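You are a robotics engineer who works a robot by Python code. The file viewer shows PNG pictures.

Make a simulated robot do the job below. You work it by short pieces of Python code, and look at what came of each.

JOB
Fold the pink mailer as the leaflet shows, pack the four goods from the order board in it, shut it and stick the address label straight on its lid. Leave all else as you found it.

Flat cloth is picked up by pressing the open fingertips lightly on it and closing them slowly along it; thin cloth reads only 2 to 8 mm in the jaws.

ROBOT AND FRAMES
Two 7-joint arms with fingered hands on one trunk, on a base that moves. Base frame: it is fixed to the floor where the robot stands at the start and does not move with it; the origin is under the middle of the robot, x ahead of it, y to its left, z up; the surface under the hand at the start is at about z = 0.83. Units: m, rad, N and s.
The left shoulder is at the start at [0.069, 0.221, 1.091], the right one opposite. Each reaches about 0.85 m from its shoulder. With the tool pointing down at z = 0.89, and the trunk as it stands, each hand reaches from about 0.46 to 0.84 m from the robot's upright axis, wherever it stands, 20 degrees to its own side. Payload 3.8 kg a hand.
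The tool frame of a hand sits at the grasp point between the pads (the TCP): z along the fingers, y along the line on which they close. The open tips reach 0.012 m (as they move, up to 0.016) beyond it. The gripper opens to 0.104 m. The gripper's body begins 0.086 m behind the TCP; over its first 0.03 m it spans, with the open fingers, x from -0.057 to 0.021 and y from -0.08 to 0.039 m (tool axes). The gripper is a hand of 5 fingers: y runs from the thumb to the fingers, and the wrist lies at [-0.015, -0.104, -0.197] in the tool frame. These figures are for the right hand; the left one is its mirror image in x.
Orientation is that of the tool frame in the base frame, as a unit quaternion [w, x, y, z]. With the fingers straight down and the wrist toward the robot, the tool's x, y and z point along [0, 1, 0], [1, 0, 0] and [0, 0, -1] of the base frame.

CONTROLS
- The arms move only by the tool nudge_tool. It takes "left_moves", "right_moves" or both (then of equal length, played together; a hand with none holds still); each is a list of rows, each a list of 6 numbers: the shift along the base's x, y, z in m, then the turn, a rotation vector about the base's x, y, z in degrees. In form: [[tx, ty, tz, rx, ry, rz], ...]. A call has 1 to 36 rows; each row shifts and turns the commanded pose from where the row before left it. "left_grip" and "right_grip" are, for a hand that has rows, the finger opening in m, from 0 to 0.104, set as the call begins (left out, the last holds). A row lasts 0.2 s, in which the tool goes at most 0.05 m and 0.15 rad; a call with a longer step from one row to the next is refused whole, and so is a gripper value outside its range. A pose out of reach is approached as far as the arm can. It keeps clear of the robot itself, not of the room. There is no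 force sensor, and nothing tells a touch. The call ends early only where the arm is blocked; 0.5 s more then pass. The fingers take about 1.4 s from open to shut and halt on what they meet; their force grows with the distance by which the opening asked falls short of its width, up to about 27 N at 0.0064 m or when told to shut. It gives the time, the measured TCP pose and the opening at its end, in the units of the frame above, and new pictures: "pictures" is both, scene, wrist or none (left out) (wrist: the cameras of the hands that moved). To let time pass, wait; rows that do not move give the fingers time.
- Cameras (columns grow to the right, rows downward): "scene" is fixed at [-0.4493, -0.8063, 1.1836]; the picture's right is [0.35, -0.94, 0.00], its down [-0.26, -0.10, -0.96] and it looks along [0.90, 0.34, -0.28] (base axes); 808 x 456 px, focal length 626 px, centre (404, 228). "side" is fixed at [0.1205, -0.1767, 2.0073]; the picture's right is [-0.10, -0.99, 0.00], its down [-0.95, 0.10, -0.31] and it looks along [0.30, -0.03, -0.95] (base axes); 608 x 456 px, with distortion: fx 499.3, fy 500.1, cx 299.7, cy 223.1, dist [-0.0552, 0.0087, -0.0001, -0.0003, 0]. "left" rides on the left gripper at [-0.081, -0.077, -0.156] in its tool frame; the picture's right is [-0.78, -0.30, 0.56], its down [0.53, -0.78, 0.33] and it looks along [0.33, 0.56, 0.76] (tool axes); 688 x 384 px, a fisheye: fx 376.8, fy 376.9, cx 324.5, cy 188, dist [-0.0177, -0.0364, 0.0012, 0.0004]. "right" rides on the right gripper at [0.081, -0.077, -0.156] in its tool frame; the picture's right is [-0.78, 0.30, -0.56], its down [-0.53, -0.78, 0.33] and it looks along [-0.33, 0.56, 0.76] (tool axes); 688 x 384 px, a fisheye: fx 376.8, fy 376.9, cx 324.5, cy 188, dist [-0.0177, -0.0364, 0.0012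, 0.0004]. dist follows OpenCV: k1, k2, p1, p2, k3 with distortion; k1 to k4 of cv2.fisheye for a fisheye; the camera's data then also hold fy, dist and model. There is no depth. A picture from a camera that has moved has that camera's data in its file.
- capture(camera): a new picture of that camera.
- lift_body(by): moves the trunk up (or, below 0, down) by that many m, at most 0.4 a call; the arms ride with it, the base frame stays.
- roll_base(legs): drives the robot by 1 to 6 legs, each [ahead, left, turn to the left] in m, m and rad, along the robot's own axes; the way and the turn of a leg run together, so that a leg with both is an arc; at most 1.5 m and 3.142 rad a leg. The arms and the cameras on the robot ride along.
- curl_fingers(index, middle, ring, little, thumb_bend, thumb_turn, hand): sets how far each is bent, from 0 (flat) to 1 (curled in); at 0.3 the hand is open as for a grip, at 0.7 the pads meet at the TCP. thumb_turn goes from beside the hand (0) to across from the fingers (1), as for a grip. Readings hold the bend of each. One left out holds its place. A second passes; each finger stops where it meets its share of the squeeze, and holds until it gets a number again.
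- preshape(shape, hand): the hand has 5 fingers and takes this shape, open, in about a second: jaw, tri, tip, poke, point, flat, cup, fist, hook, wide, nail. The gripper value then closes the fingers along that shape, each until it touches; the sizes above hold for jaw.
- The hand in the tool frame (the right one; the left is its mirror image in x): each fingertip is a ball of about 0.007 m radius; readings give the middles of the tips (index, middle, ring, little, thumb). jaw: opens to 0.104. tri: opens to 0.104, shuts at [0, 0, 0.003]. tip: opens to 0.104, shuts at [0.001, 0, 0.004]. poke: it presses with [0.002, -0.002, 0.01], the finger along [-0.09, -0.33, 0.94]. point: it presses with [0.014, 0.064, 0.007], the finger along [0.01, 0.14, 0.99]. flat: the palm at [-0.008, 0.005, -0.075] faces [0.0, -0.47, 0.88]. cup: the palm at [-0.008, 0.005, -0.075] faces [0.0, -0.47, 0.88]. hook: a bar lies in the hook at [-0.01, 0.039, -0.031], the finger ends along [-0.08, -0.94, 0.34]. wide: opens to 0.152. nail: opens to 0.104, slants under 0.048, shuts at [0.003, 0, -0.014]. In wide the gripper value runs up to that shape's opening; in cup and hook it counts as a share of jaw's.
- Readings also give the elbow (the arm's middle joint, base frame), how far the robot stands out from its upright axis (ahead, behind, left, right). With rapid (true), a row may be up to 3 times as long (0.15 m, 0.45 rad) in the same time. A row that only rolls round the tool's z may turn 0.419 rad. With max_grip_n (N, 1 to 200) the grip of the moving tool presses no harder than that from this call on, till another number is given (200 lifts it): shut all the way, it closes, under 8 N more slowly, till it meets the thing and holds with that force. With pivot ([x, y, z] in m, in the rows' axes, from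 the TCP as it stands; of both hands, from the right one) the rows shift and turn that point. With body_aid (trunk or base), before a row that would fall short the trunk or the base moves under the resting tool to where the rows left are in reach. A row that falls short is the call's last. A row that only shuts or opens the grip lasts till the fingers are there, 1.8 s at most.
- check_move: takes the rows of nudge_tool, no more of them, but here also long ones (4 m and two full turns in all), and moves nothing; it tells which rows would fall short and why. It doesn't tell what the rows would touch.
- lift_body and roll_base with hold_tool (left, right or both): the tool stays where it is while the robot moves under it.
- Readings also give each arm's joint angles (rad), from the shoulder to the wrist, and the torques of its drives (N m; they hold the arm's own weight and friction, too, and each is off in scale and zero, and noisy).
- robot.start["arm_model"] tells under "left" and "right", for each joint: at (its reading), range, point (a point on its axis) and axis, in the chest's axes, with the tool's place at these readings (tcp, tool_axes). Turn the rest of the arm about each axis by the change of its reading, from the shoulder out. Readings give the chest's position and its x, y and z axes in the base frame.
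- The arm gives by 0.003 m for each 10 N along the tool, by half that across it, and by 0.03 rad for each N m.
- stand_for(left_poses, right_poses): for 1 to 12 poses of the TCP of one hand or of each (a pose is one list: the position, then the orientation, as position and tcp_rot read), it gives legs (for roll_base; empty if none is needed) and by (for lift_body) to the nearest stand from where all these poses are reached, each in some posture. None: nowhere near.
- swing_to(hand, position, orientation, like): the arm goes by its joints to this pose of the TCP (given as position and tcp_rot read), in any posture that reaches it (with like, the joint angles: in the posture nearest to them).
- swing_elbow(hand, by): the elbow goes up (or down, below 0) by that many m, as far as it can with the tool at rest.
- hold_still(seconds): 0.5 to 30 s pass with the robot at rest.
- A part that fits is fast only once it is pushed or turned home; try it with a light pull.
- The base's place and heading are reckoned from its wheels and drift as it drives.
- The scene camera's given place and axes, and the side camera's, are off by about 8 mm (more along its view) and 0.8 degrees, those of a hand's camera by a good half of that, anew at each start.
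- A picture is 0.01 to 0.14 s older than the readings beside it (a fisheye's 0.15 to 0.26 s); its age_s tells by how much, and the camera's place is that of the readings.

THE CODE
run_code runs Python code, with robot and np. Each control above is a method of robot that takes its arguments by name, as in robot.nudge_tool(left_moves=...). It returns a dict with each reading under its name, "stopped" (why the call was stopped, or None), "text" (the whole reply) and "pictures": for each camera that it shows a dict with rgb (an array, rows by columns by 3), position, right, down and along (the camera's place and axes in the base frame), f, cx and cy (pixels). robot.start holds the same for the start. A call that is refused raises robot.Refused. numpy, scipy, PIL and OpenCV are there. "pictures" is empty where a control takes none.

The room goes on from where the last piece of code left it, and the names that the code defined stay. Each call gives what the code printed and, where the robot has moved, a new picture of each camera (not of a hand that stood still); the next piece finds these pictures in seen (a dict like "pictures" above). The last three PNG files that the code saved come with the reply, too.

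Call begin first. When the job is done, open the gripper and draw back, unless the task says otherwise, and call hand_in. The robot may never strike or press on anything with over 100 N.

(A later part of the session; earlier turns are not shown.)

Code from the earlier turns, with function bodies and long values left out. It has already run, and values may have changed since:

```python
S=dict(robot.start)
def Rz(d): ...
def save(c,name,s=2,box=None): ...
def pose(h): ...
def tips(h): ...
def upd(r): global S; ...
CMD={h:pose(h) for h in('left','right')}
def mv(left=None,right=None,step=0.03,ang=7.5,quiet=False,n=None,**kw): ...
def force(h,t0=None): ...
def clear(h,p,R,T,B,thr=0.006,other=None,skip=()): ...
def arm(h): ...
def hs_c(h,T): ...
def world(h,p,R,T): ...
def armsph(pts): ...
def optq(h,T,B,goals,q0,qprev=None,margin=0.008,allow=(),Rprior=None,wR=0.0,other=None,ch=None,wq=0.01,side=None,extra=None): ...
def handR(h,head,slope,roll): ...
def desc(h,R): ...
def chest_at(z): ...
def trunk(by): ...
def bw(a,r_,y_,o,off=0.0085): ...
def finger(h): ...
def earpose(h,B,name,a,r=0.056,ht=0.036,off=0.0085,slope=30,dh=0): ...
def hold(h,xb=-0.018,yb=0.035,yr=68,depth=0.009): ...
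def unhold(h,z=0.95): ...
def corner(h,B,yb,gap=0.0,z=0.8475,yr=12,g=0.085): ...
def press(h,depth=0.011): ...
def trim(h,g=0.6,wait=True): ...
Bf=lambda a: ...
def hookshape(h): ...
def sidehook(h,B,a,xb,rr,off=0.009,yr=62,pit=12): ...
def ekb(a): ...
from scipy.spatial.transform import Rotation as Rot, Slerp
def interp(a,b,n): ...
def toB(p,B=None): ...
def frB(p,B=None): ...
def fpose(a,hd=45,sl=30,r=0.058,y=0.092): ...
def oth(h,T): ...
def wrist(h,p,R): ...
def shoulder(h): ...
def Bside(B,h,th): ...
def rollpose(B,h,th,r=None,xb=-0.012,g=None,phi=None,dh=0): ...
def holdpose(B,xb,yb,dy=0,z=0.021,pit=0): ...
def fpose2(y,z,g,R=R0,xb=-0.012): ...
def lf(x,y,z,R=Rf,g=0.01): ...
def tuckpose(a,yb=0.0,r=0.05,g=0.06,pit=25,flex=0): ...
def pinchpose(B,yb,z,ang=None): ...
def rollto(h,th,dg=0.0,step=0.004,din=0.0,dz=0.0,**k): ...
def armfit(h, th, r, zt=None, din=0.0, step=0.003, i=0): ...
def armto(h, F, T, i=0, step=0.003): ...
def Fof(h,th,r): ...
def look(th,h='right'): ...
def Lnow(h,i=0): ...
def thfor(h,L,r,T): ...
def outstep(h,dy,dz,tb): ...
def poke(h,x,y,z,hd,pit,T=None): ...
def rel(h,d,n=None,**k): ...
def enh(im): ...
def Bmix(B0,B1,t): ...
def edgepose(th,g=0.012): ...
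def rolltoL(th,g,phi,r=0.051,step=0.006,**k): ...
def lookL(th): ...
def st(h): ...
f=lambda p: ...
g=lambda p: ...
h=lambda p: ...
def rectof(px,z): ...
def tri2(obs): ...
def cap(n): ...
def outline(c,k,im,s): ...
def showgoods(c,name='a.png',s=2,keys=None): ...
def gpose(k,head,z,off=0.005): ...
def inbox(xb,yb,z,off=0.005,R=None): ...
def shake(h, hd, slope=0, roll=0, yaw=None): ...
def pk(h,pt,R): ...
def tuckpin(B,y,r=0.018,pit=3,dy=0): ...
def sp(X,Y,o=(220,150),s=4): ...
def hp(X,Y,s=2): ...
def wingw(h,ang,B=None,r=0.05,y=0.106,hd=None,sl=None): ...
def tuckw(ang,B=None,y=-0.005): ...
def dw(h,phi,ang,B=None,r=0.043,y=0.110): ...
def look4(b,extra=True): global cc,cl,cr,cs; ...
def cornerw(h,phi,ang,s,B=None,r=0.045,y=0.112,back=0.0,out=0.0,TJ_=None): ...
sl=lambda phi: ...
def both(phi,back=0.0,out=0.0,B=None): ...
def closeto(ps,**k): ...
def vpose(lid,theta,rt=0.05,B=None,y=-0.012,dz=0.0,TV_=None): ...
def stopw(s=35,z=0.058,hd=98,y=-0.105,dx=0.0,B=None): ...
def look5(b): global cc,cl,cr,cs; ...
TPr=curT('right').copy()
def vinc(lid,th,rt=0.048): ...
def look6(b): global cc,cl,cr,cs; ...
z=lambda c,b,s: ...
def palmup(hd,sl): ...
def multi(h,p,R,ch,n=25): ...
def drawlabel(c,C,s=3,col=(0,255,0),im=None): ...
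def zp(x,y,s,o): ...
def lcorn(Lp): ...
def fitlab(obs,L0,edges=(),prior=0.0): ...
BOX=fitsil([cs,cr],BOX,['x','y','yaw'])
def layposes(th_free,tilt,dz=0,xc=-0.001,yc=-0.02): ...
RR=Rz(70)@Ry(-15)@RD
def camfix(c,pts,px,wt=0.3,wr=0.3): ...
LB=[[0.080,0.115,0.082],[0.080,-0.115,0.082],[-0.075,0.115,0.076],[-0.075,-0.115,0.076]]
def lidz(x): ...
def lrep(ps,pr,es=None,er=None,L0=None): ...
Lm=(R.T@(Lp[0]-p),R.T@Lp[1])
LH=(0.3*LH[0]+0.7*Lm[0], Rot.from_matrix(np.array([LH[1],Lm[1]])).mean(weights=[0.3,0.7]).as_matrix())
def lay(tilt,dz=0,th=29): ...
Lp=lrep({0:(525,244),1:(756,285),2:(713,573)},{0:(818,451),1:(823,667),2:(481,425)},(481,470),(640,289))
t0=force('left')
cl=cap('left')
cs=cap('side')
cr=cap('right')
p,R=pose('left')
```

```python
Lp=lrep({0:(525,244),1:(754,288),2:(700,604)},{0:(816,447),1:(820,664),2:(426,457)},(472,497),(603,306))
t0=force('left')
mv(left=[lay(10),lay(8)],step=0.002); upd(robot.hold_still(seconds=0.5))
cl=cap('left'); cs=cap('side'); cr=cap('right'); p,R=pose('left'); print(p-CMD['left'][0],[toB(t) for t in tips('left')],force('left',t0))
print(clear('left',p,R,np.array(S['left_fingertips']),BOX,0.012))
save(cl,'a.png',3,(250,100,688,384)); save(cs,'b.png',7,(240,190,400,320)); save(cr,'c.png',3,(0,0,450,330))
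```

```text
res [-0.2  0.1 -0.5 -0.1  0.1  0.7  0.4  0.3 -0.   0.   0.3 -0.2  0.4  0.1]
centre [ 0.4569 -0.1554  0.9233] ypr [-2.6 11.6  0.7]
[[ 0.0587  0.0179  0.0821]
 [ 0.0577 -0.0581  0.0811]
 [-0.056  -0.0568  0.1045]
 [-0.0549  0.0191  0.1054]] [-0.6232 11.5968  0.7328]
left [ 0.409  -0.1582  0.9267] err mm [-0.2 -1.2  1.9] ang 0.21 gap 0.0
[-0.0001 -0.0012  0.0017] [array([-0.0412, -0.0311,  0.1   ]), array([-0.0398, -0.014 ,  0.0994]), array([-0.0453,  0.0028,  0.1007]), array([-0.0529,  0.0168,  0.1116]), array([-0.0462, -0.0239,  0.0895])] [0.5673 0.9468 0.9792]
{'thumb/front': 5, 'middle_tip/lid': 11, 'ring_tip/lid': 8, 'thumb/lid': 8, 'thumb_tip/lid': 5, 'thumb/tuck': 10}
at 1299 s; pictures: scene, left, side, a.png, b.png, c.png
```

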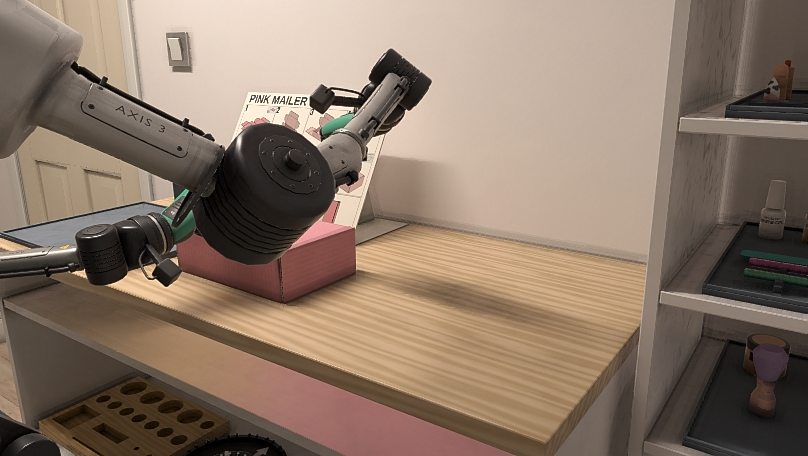

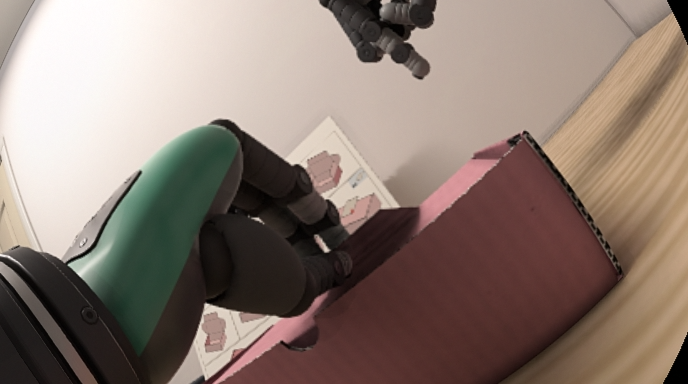

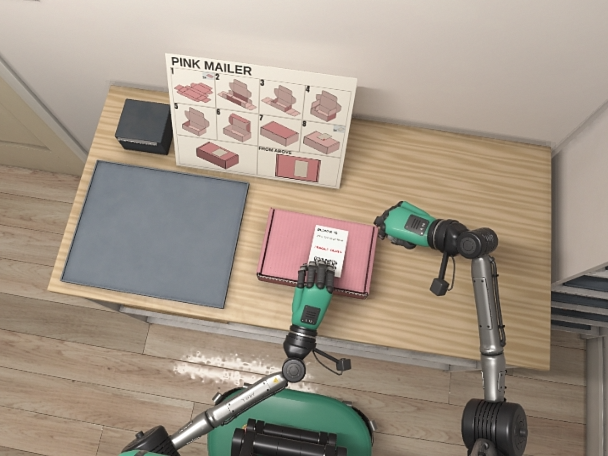

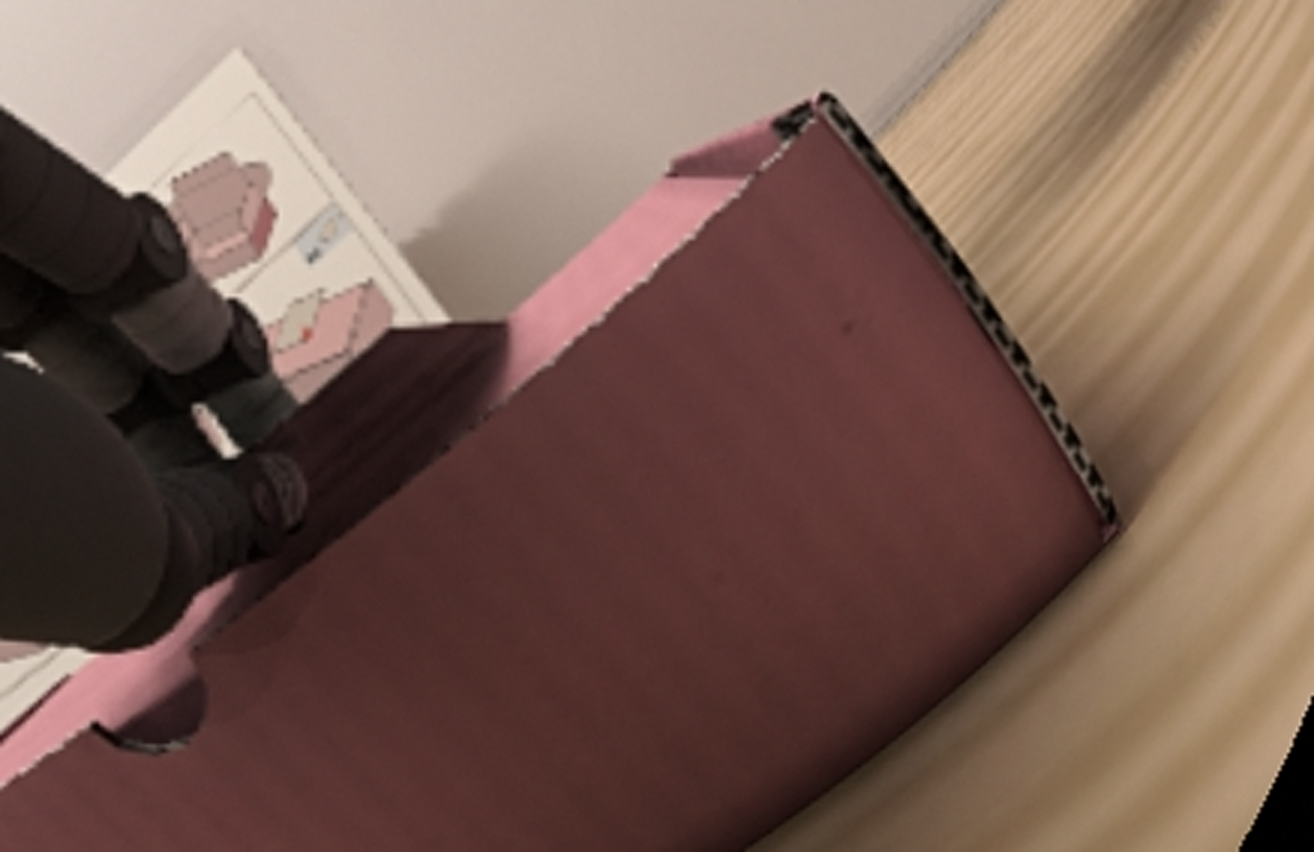

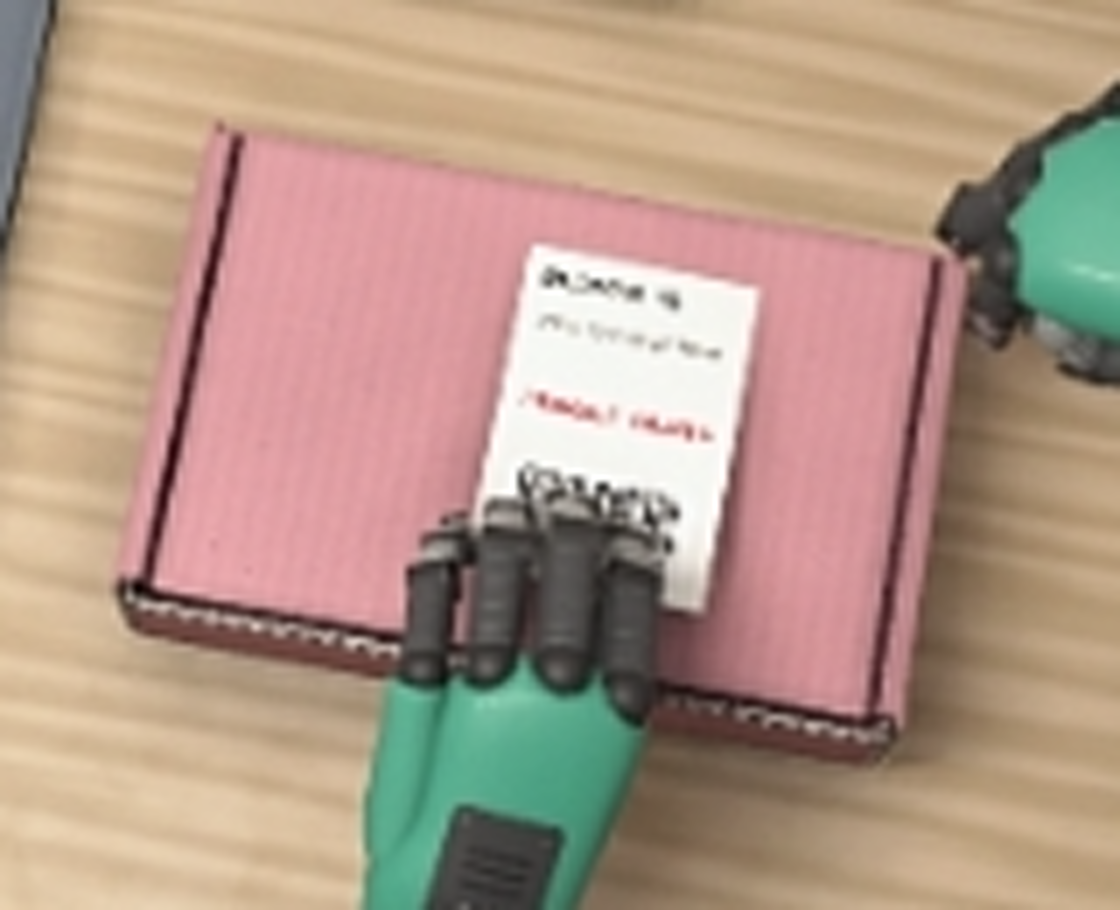

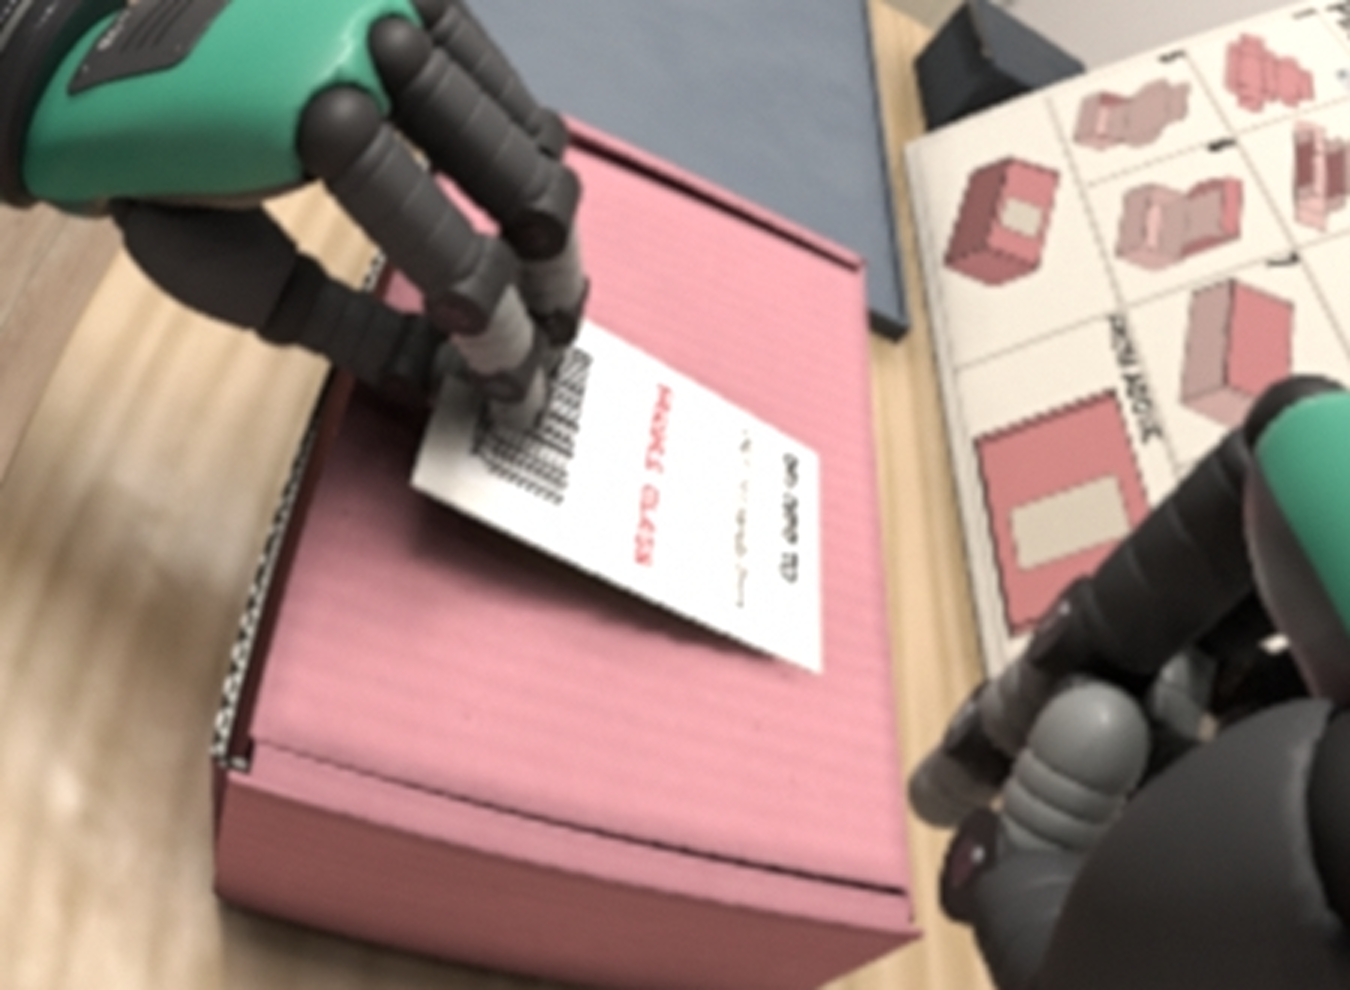

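```python
Lp=lrep({0:(531,243),1:(760,288),2:(701,615)},{0:(818,454),1:(822,673),2:(411,483)},(474,510),(590,320))
hv=pk('right',frB([0.043,-0.022,0.125]),RR); h2=pk('right',frB([0.043,-0.022,0.102]),RR)
print(clear('right',*h2,TPr,BOX,0.02,other=oth('left',np.array(S['left_fingertips']))))
mv(right=[hv],step=0.015); mv(right=[h2],step=0.005); print(trim('right'))
print(toB(tips('right')[0]))
cl=cap('left'); cs=cap('side'); cr=cap('right')
save(cl,'a.png',3,(250,100,688,384)); save(cs,'b.png',7,(240,190,400,320)); save(cr,'c.png',3,(50,50,450,384))
```

```text
res [-0.1 -0.  -0.4 -0.1  0.1  0.3  0.6  0.2 -0.4 -0.2  0.2 -0.2  0.5  0.3]
centre [ 0.4569 -0.157   0.9191] ypr [-3.1  7.7  1. ]
[[ 0.0597  0.0158  0.082 ]
 [ 0.0581 -0.0601  0.0807]
 [-0.0568 -0.058   0.0962]
 [-0.0553  0.018   0.0975]] [-1.0586  7.7058  0.9925]
{'index_tip/lid': 14}
right [ 0.5007 -0.1601  0.9617] err mm [-0.6  2.1  3.9] ang 0.26 gap 0.0001
right [ 0.5004 -0.1601  0.9387] err mm [-0.9  2.2  3.9] ang 0.36 gap 0.0001
[-0.0009  0.002   0.0039]
[ 0.0439 -0.0204  0.1062]
at 1303 s; pictures: scene, right, side, a.png, b.png, c.png
```

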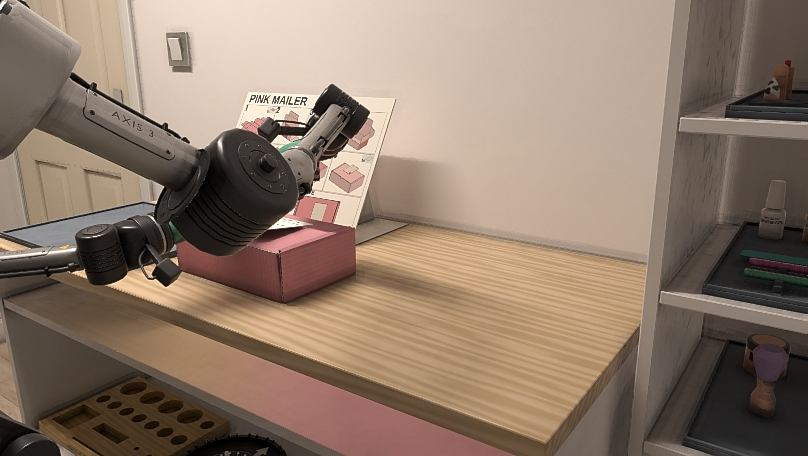

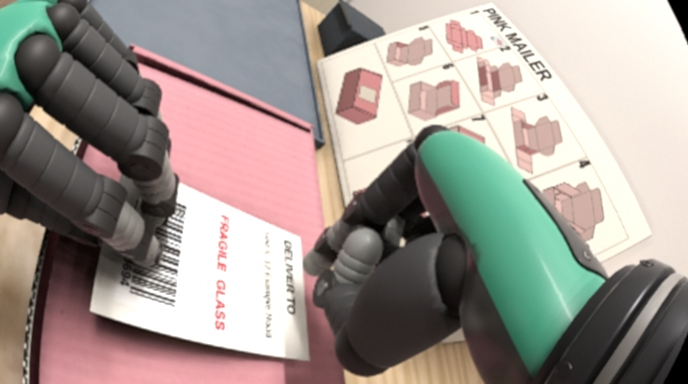

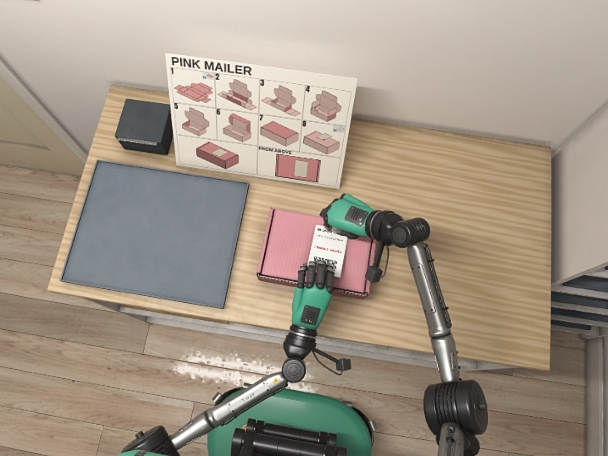

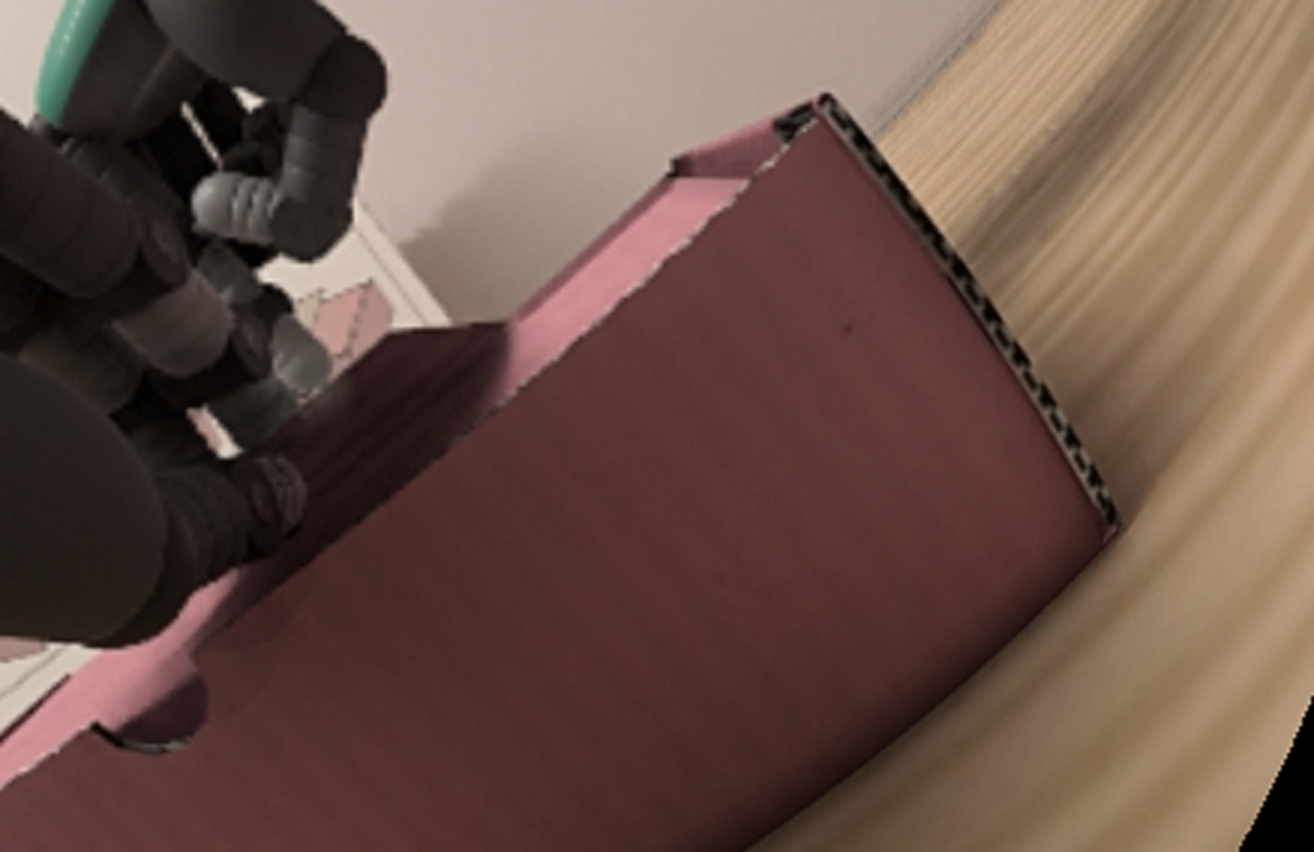

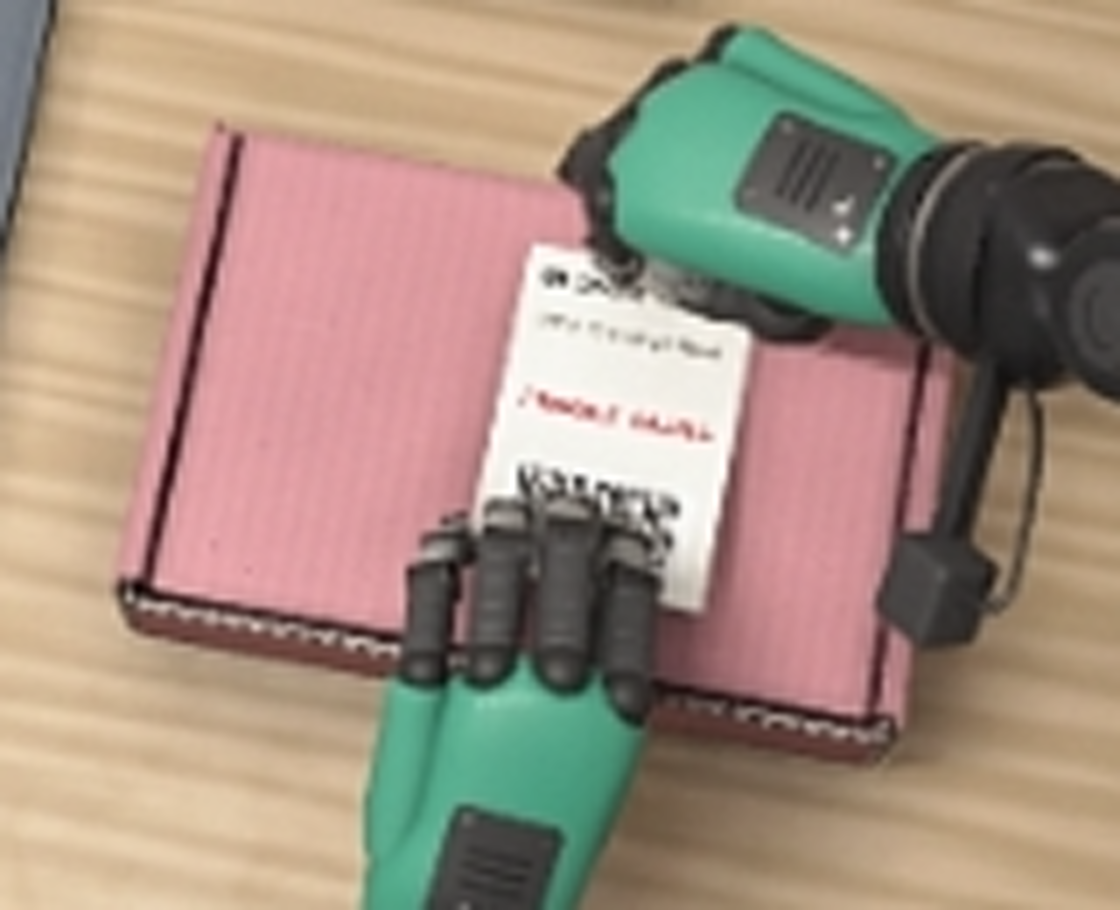

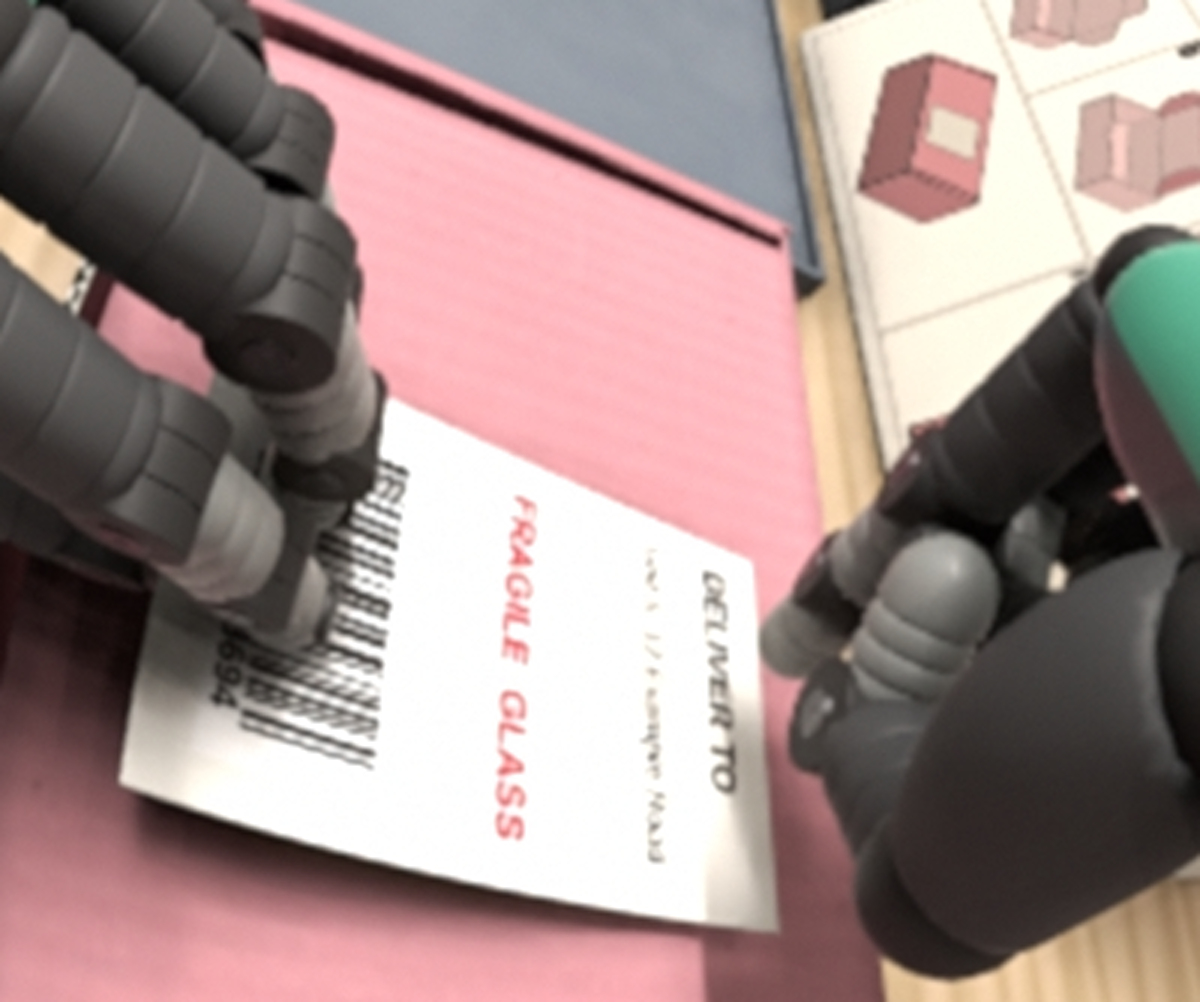

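```python
C=[toB(c) for c in lcorn(Lp)]; o5=(50,50)
cr3=camfix(cr,[C[0],C[1],C[2],LB[0]],[zp(753,557,3,o5),zp(777,932,3,o5),zp(119,783,3,o5),zp(781,243,3,o5)])
# tip seen by right camera (fixed in its picture) and by the left camera
clx=camfix(cl,[C[1],C[2],LB[1],[-0.084,-0.1275,0.081],[-0.079,-0.1275,0.0]],[zp(*a,3,(250,100)) for a in [(510,322),(388,327),(668,176),(823,93),(1118,530)]])
x,e=tri2([(cr3,zp(795,642,3,o5)),(clx,zp(305,365,3,(250,100)))]); print('tip',toB(x),e,'kin',toB(tips('right')[0]))
p,R=CMD['left']; c0=Lp[0]
mv(left=[(c0+Rz(1.0)@(p-c0)+[0,0.0005,0],Rz(1.0)@R)],n=3); upd(robot.hold_still(seconds=0.5))
cs=cap('side'); cr=cap('right')
save(cs,'b.png',7,(240,190,400,320)); save(cr,'c.png',3,(50,50,450,384))
```

```text
camfix [ 2.6  7.2 -1.6 -1.2 -3.5 -4.3] res [-0.4 -0.   0.6 -2.4 -1.   0.5  1.1  2.1]
camfix [-2.   2.3 -0.6 -2.8 -1.6  2.4] res [ 0.9 -0.3  0.5  1.2 -1.3 -0.1  0.1 -1.3 -0.5  0.7]
tip [ 0.0479 -0.015   0.1063] 0.001362770001347546 kin [ 0.0439 -0.0204  0.1062]
left [ 0.4073 -0.1614  0.927 ] err mm [-1.9 -4.1  2.2] ang 0.4 gap 0.0
at 1305 s; pictures: scene, side, b.png, c.png
```

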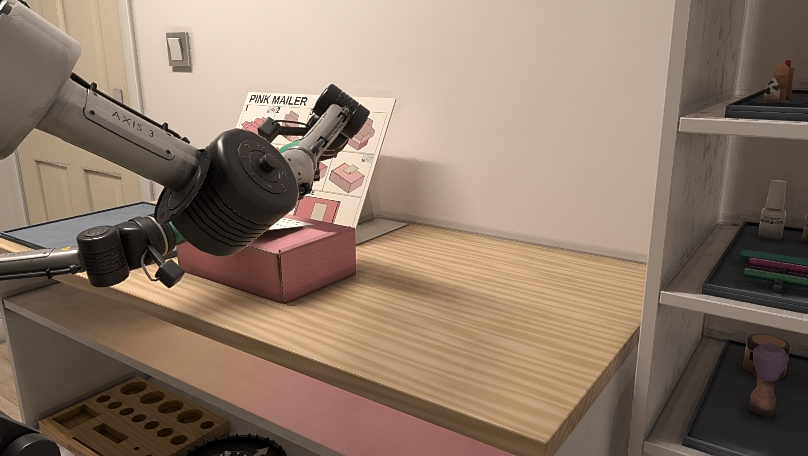

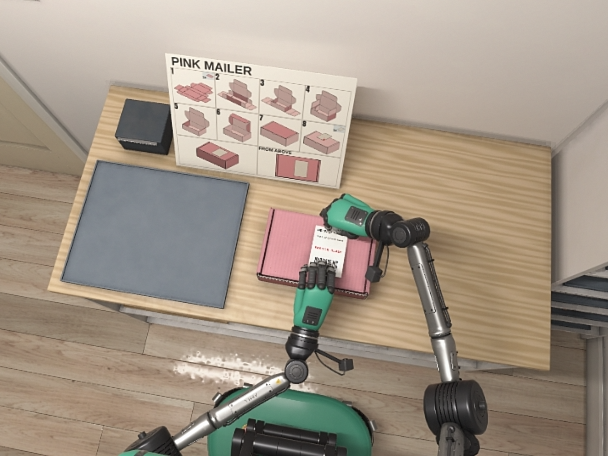

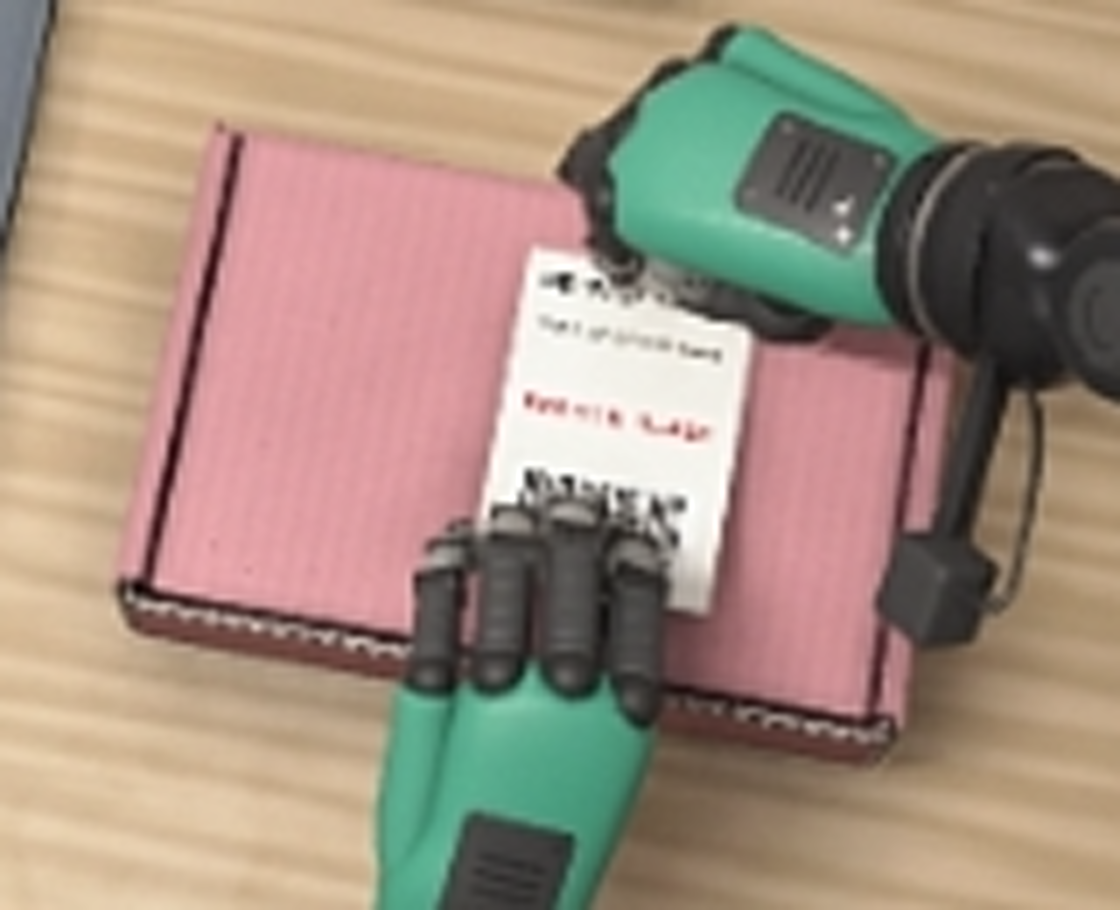

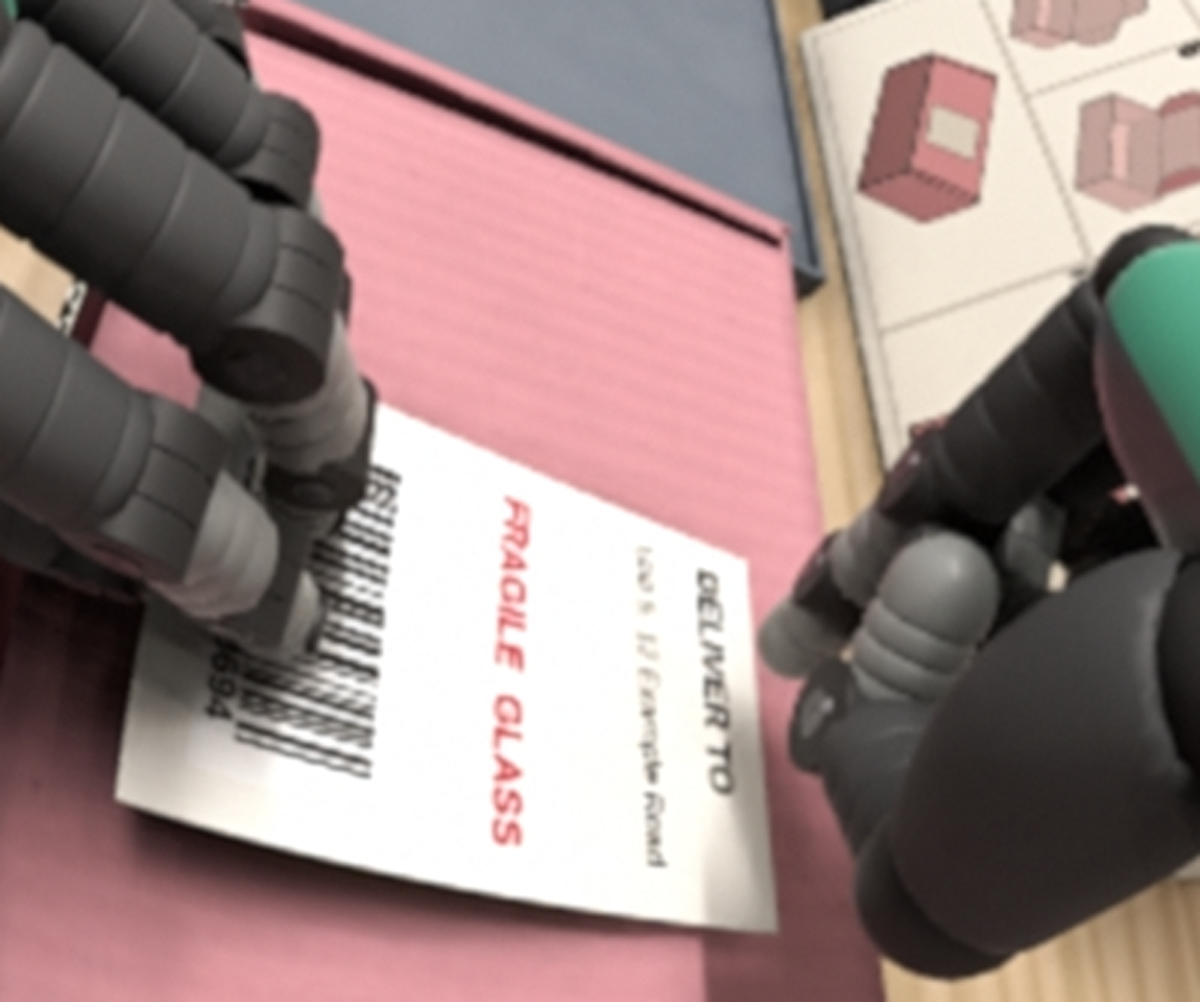

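```python
rel('right',[-0.006,-0.006,-0.009],n=5); upd(robot.hold_still(seconds=0.5))
t0=force('right'); print(toB(tips('right')[0]),S['right_fingertips'][0])
for i in range(7):
    rel('right',[0,0,-0.0012],n=1); upd(robot.hold_still(seconds=0.5)); F=force('right',t0)
    print(i,toB(tips('right')[0]),'cmd',round(CMD['right'][0][2],4),'tcp',round(pose('right')[0][2],4),S['right_fingertips'][0],F.round(1))
    if F[2]>3.5: break
cl=cap('left'); cs=cap('side'); cr=cap('right')
save(cl,'a.png',4,(270,130,520,340)); save(cs,'b.png',7,(240,190,400,320)); save(cr,'c.png',3,(50,50,450,384))
```

```text
[ 0.0397 -0.0273  0.0965] [0.0018, 0.0012, 0.0029]
0 [ 0.0384 -0.0261  0.0951] cmd 0.9269 tcp 0.9276 [0.0018, 0.0012, 0.0029] [ 0.6  0.8 -0.1]
1 [ 0.0384 -0.0275  0.0949] cmd 0.9257 tcp 0.9274 [0.0018, 0.0012, 0.0029] [ 0.1 -0.1  0.3]
2 [ 0.0382 -0.0281  0.0938] cmd 0.9245 tcp 0.9263 [0.0018, 0.0012, 0.0029] [ 0.8  1.2 -0. ]
3 [ 0.0383 -0.0282  0.0913] cmd 0.9233 tcp 0.9238 [0.0018, 0.0012, 0.0029] [0.1 0.2 0.4]
4 [ 0.0379 -0.0282  0.0902] cmd 0.9221 tcp 0.9227 [0.0018, 0.0012, 0.0029] [1.5 1.6 0.4]
5 [ 0.0391 -0.0285  0.0901] cmd 0.9209 tcp 0.9226 [0.0018, 0.0012, 0.0029] [1.7 0.4 2.4]
6 [ 0.0381 -0.0289  0.0899] cmd 0.9197 tcp 0.9226 [0.0026, 0.0, 0.0028] [1.6 0.  3.6]
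at 1314 s; pictures: scene, right, side, a.png, b.png, c.png
```

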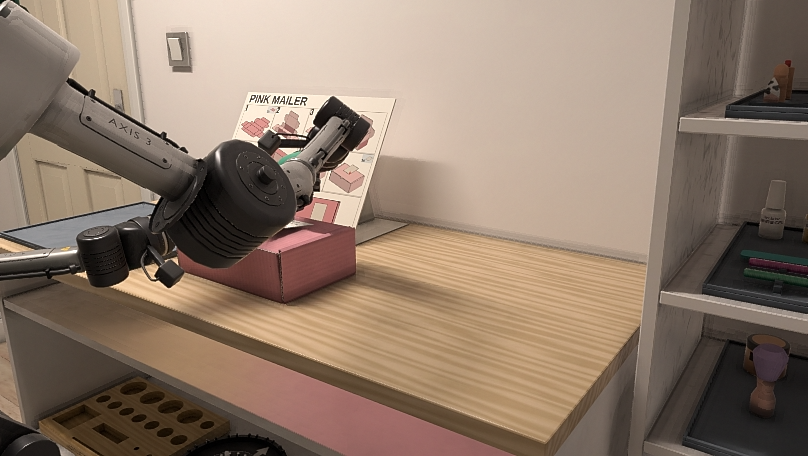

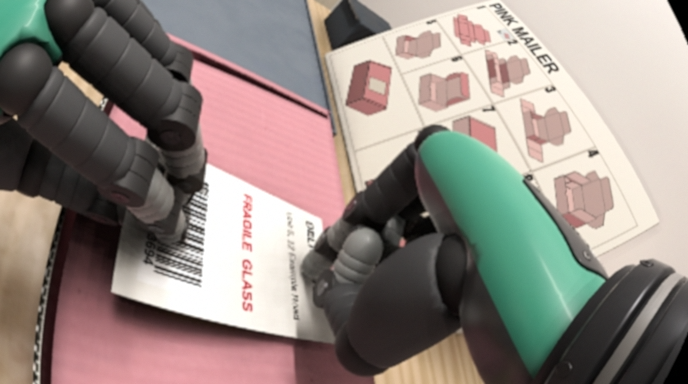

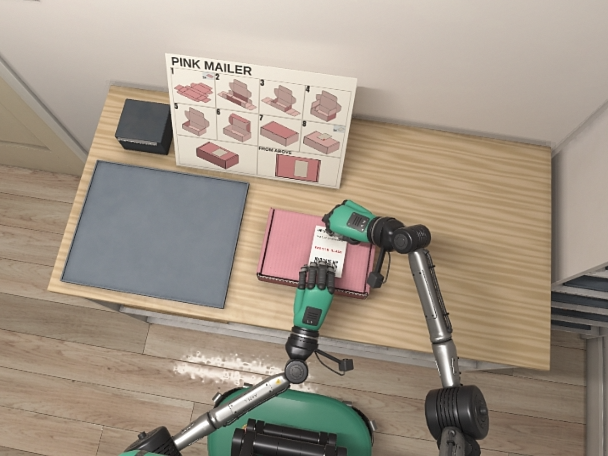

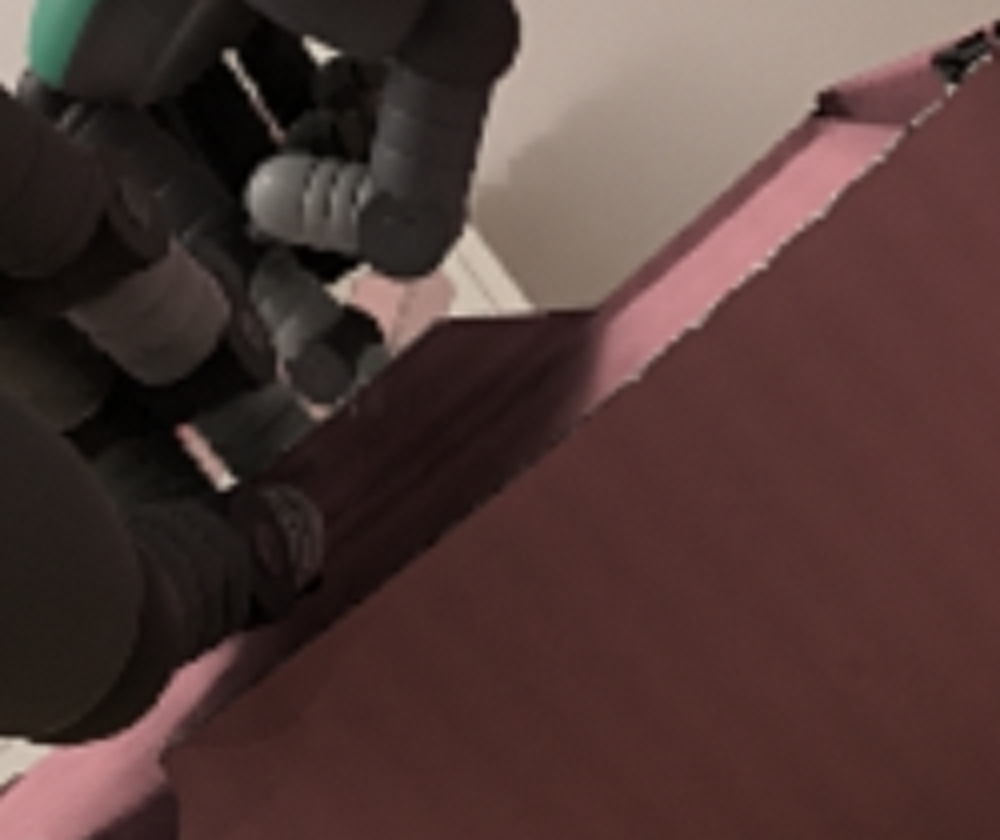

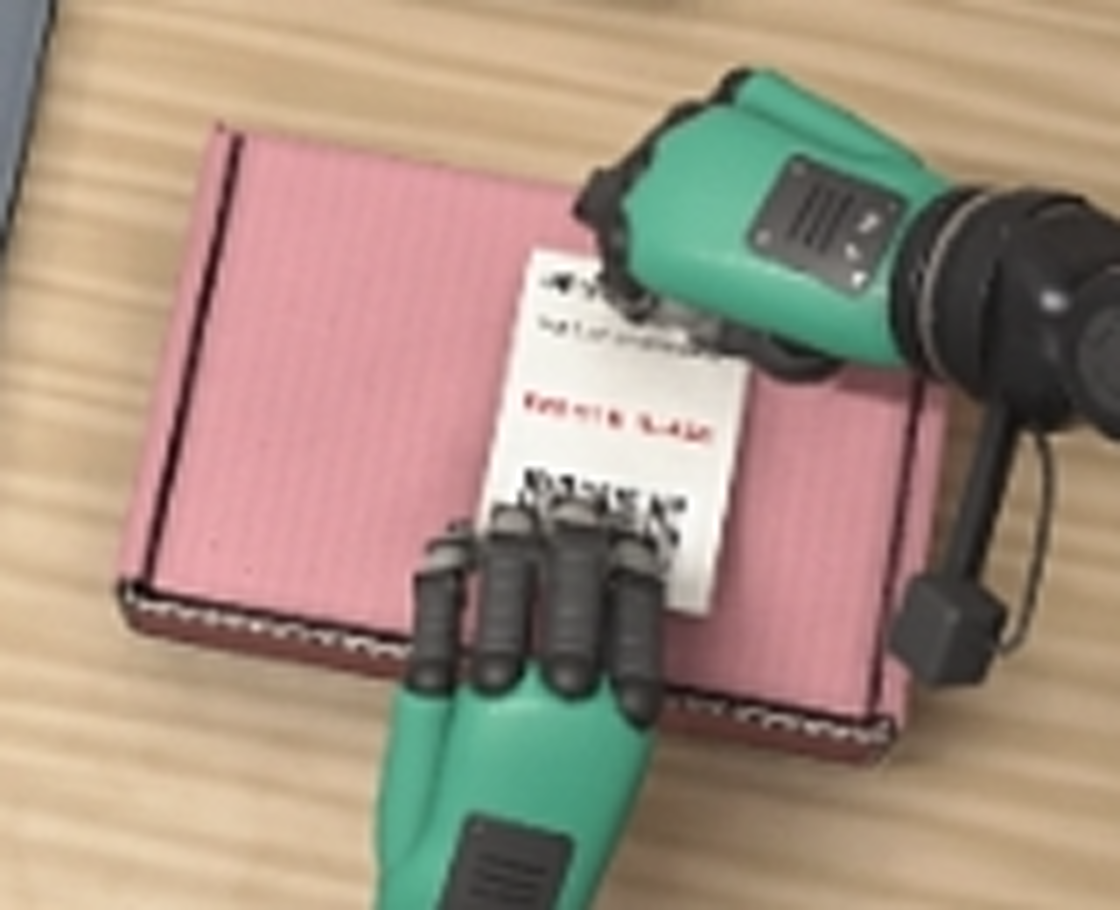

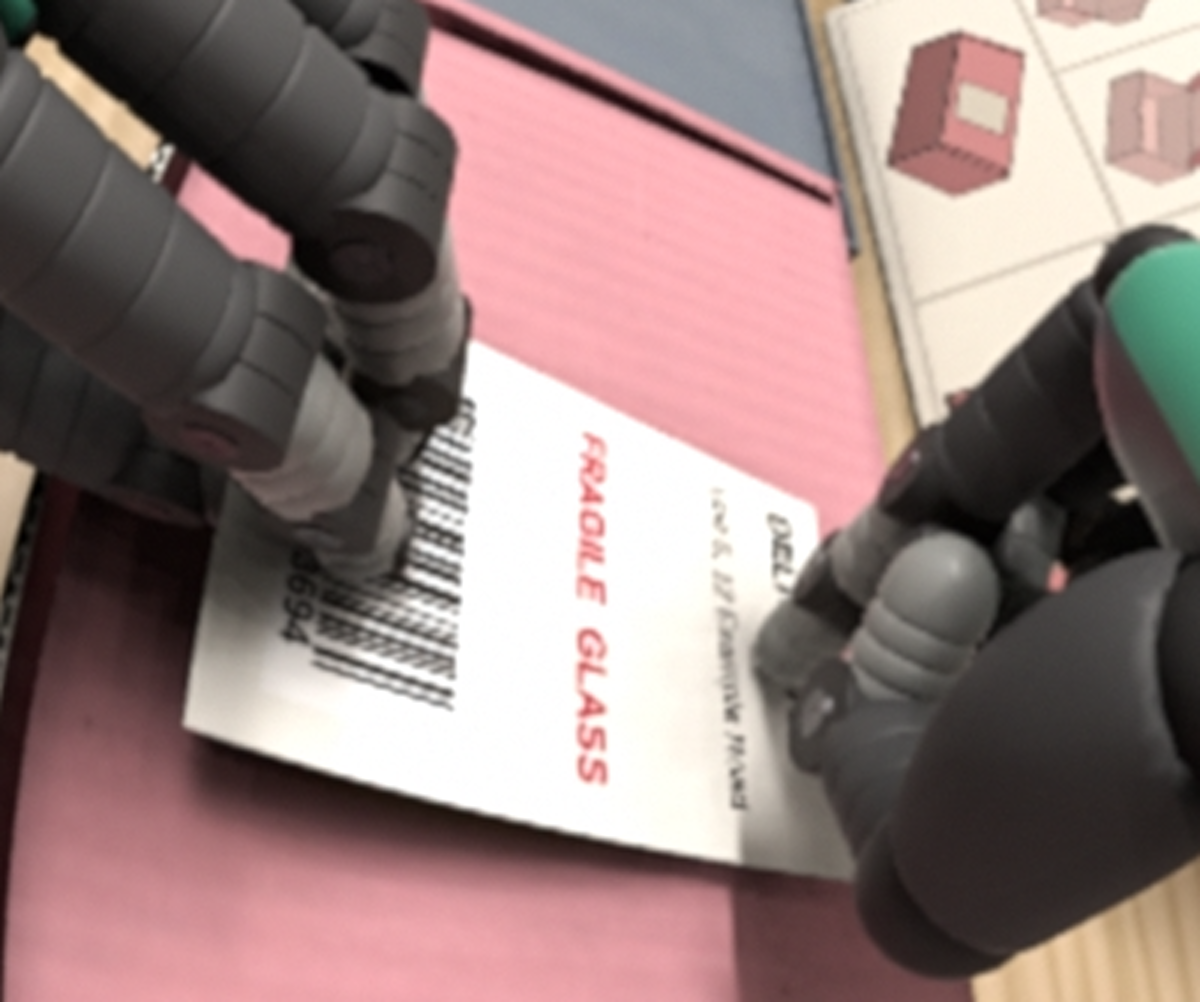

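```python
upd(robot.curl_fingers(index=0.57,middle=0.57,ring=0.57,little=0.57,hand='left')); upd(robot.hold_still(seconds=0.5))
print([toB(t) for t in tips('left')],S['left_bend'],force('right',t0))
cl=cap('left'); cs=cap('side'); cr=cap('right')
save(cl,'a.png',4,(270,130,520,340)); save(cs,'b.png',7,(240,190,400,320)); save(cr,'c.png',3,(50,50,450,384))
```

```text
[array([-0.0344, -0.038 ,  0.1152]), array([-0.0332, -0.0183,  0.1157]), array([-0.0352, -0.0038,  0.1226]), array([-0.045 ,  0.0106,  0.1327]), array([-0.0493, -0.0252,  0.0895])] [0.57, 0.58, 0.57, 0.56, 0.73, 1.0] [1.2596 0.1253 3.9796]
at 1315 s; pictures: scene, left, side, a.png, b.png, c.png
```

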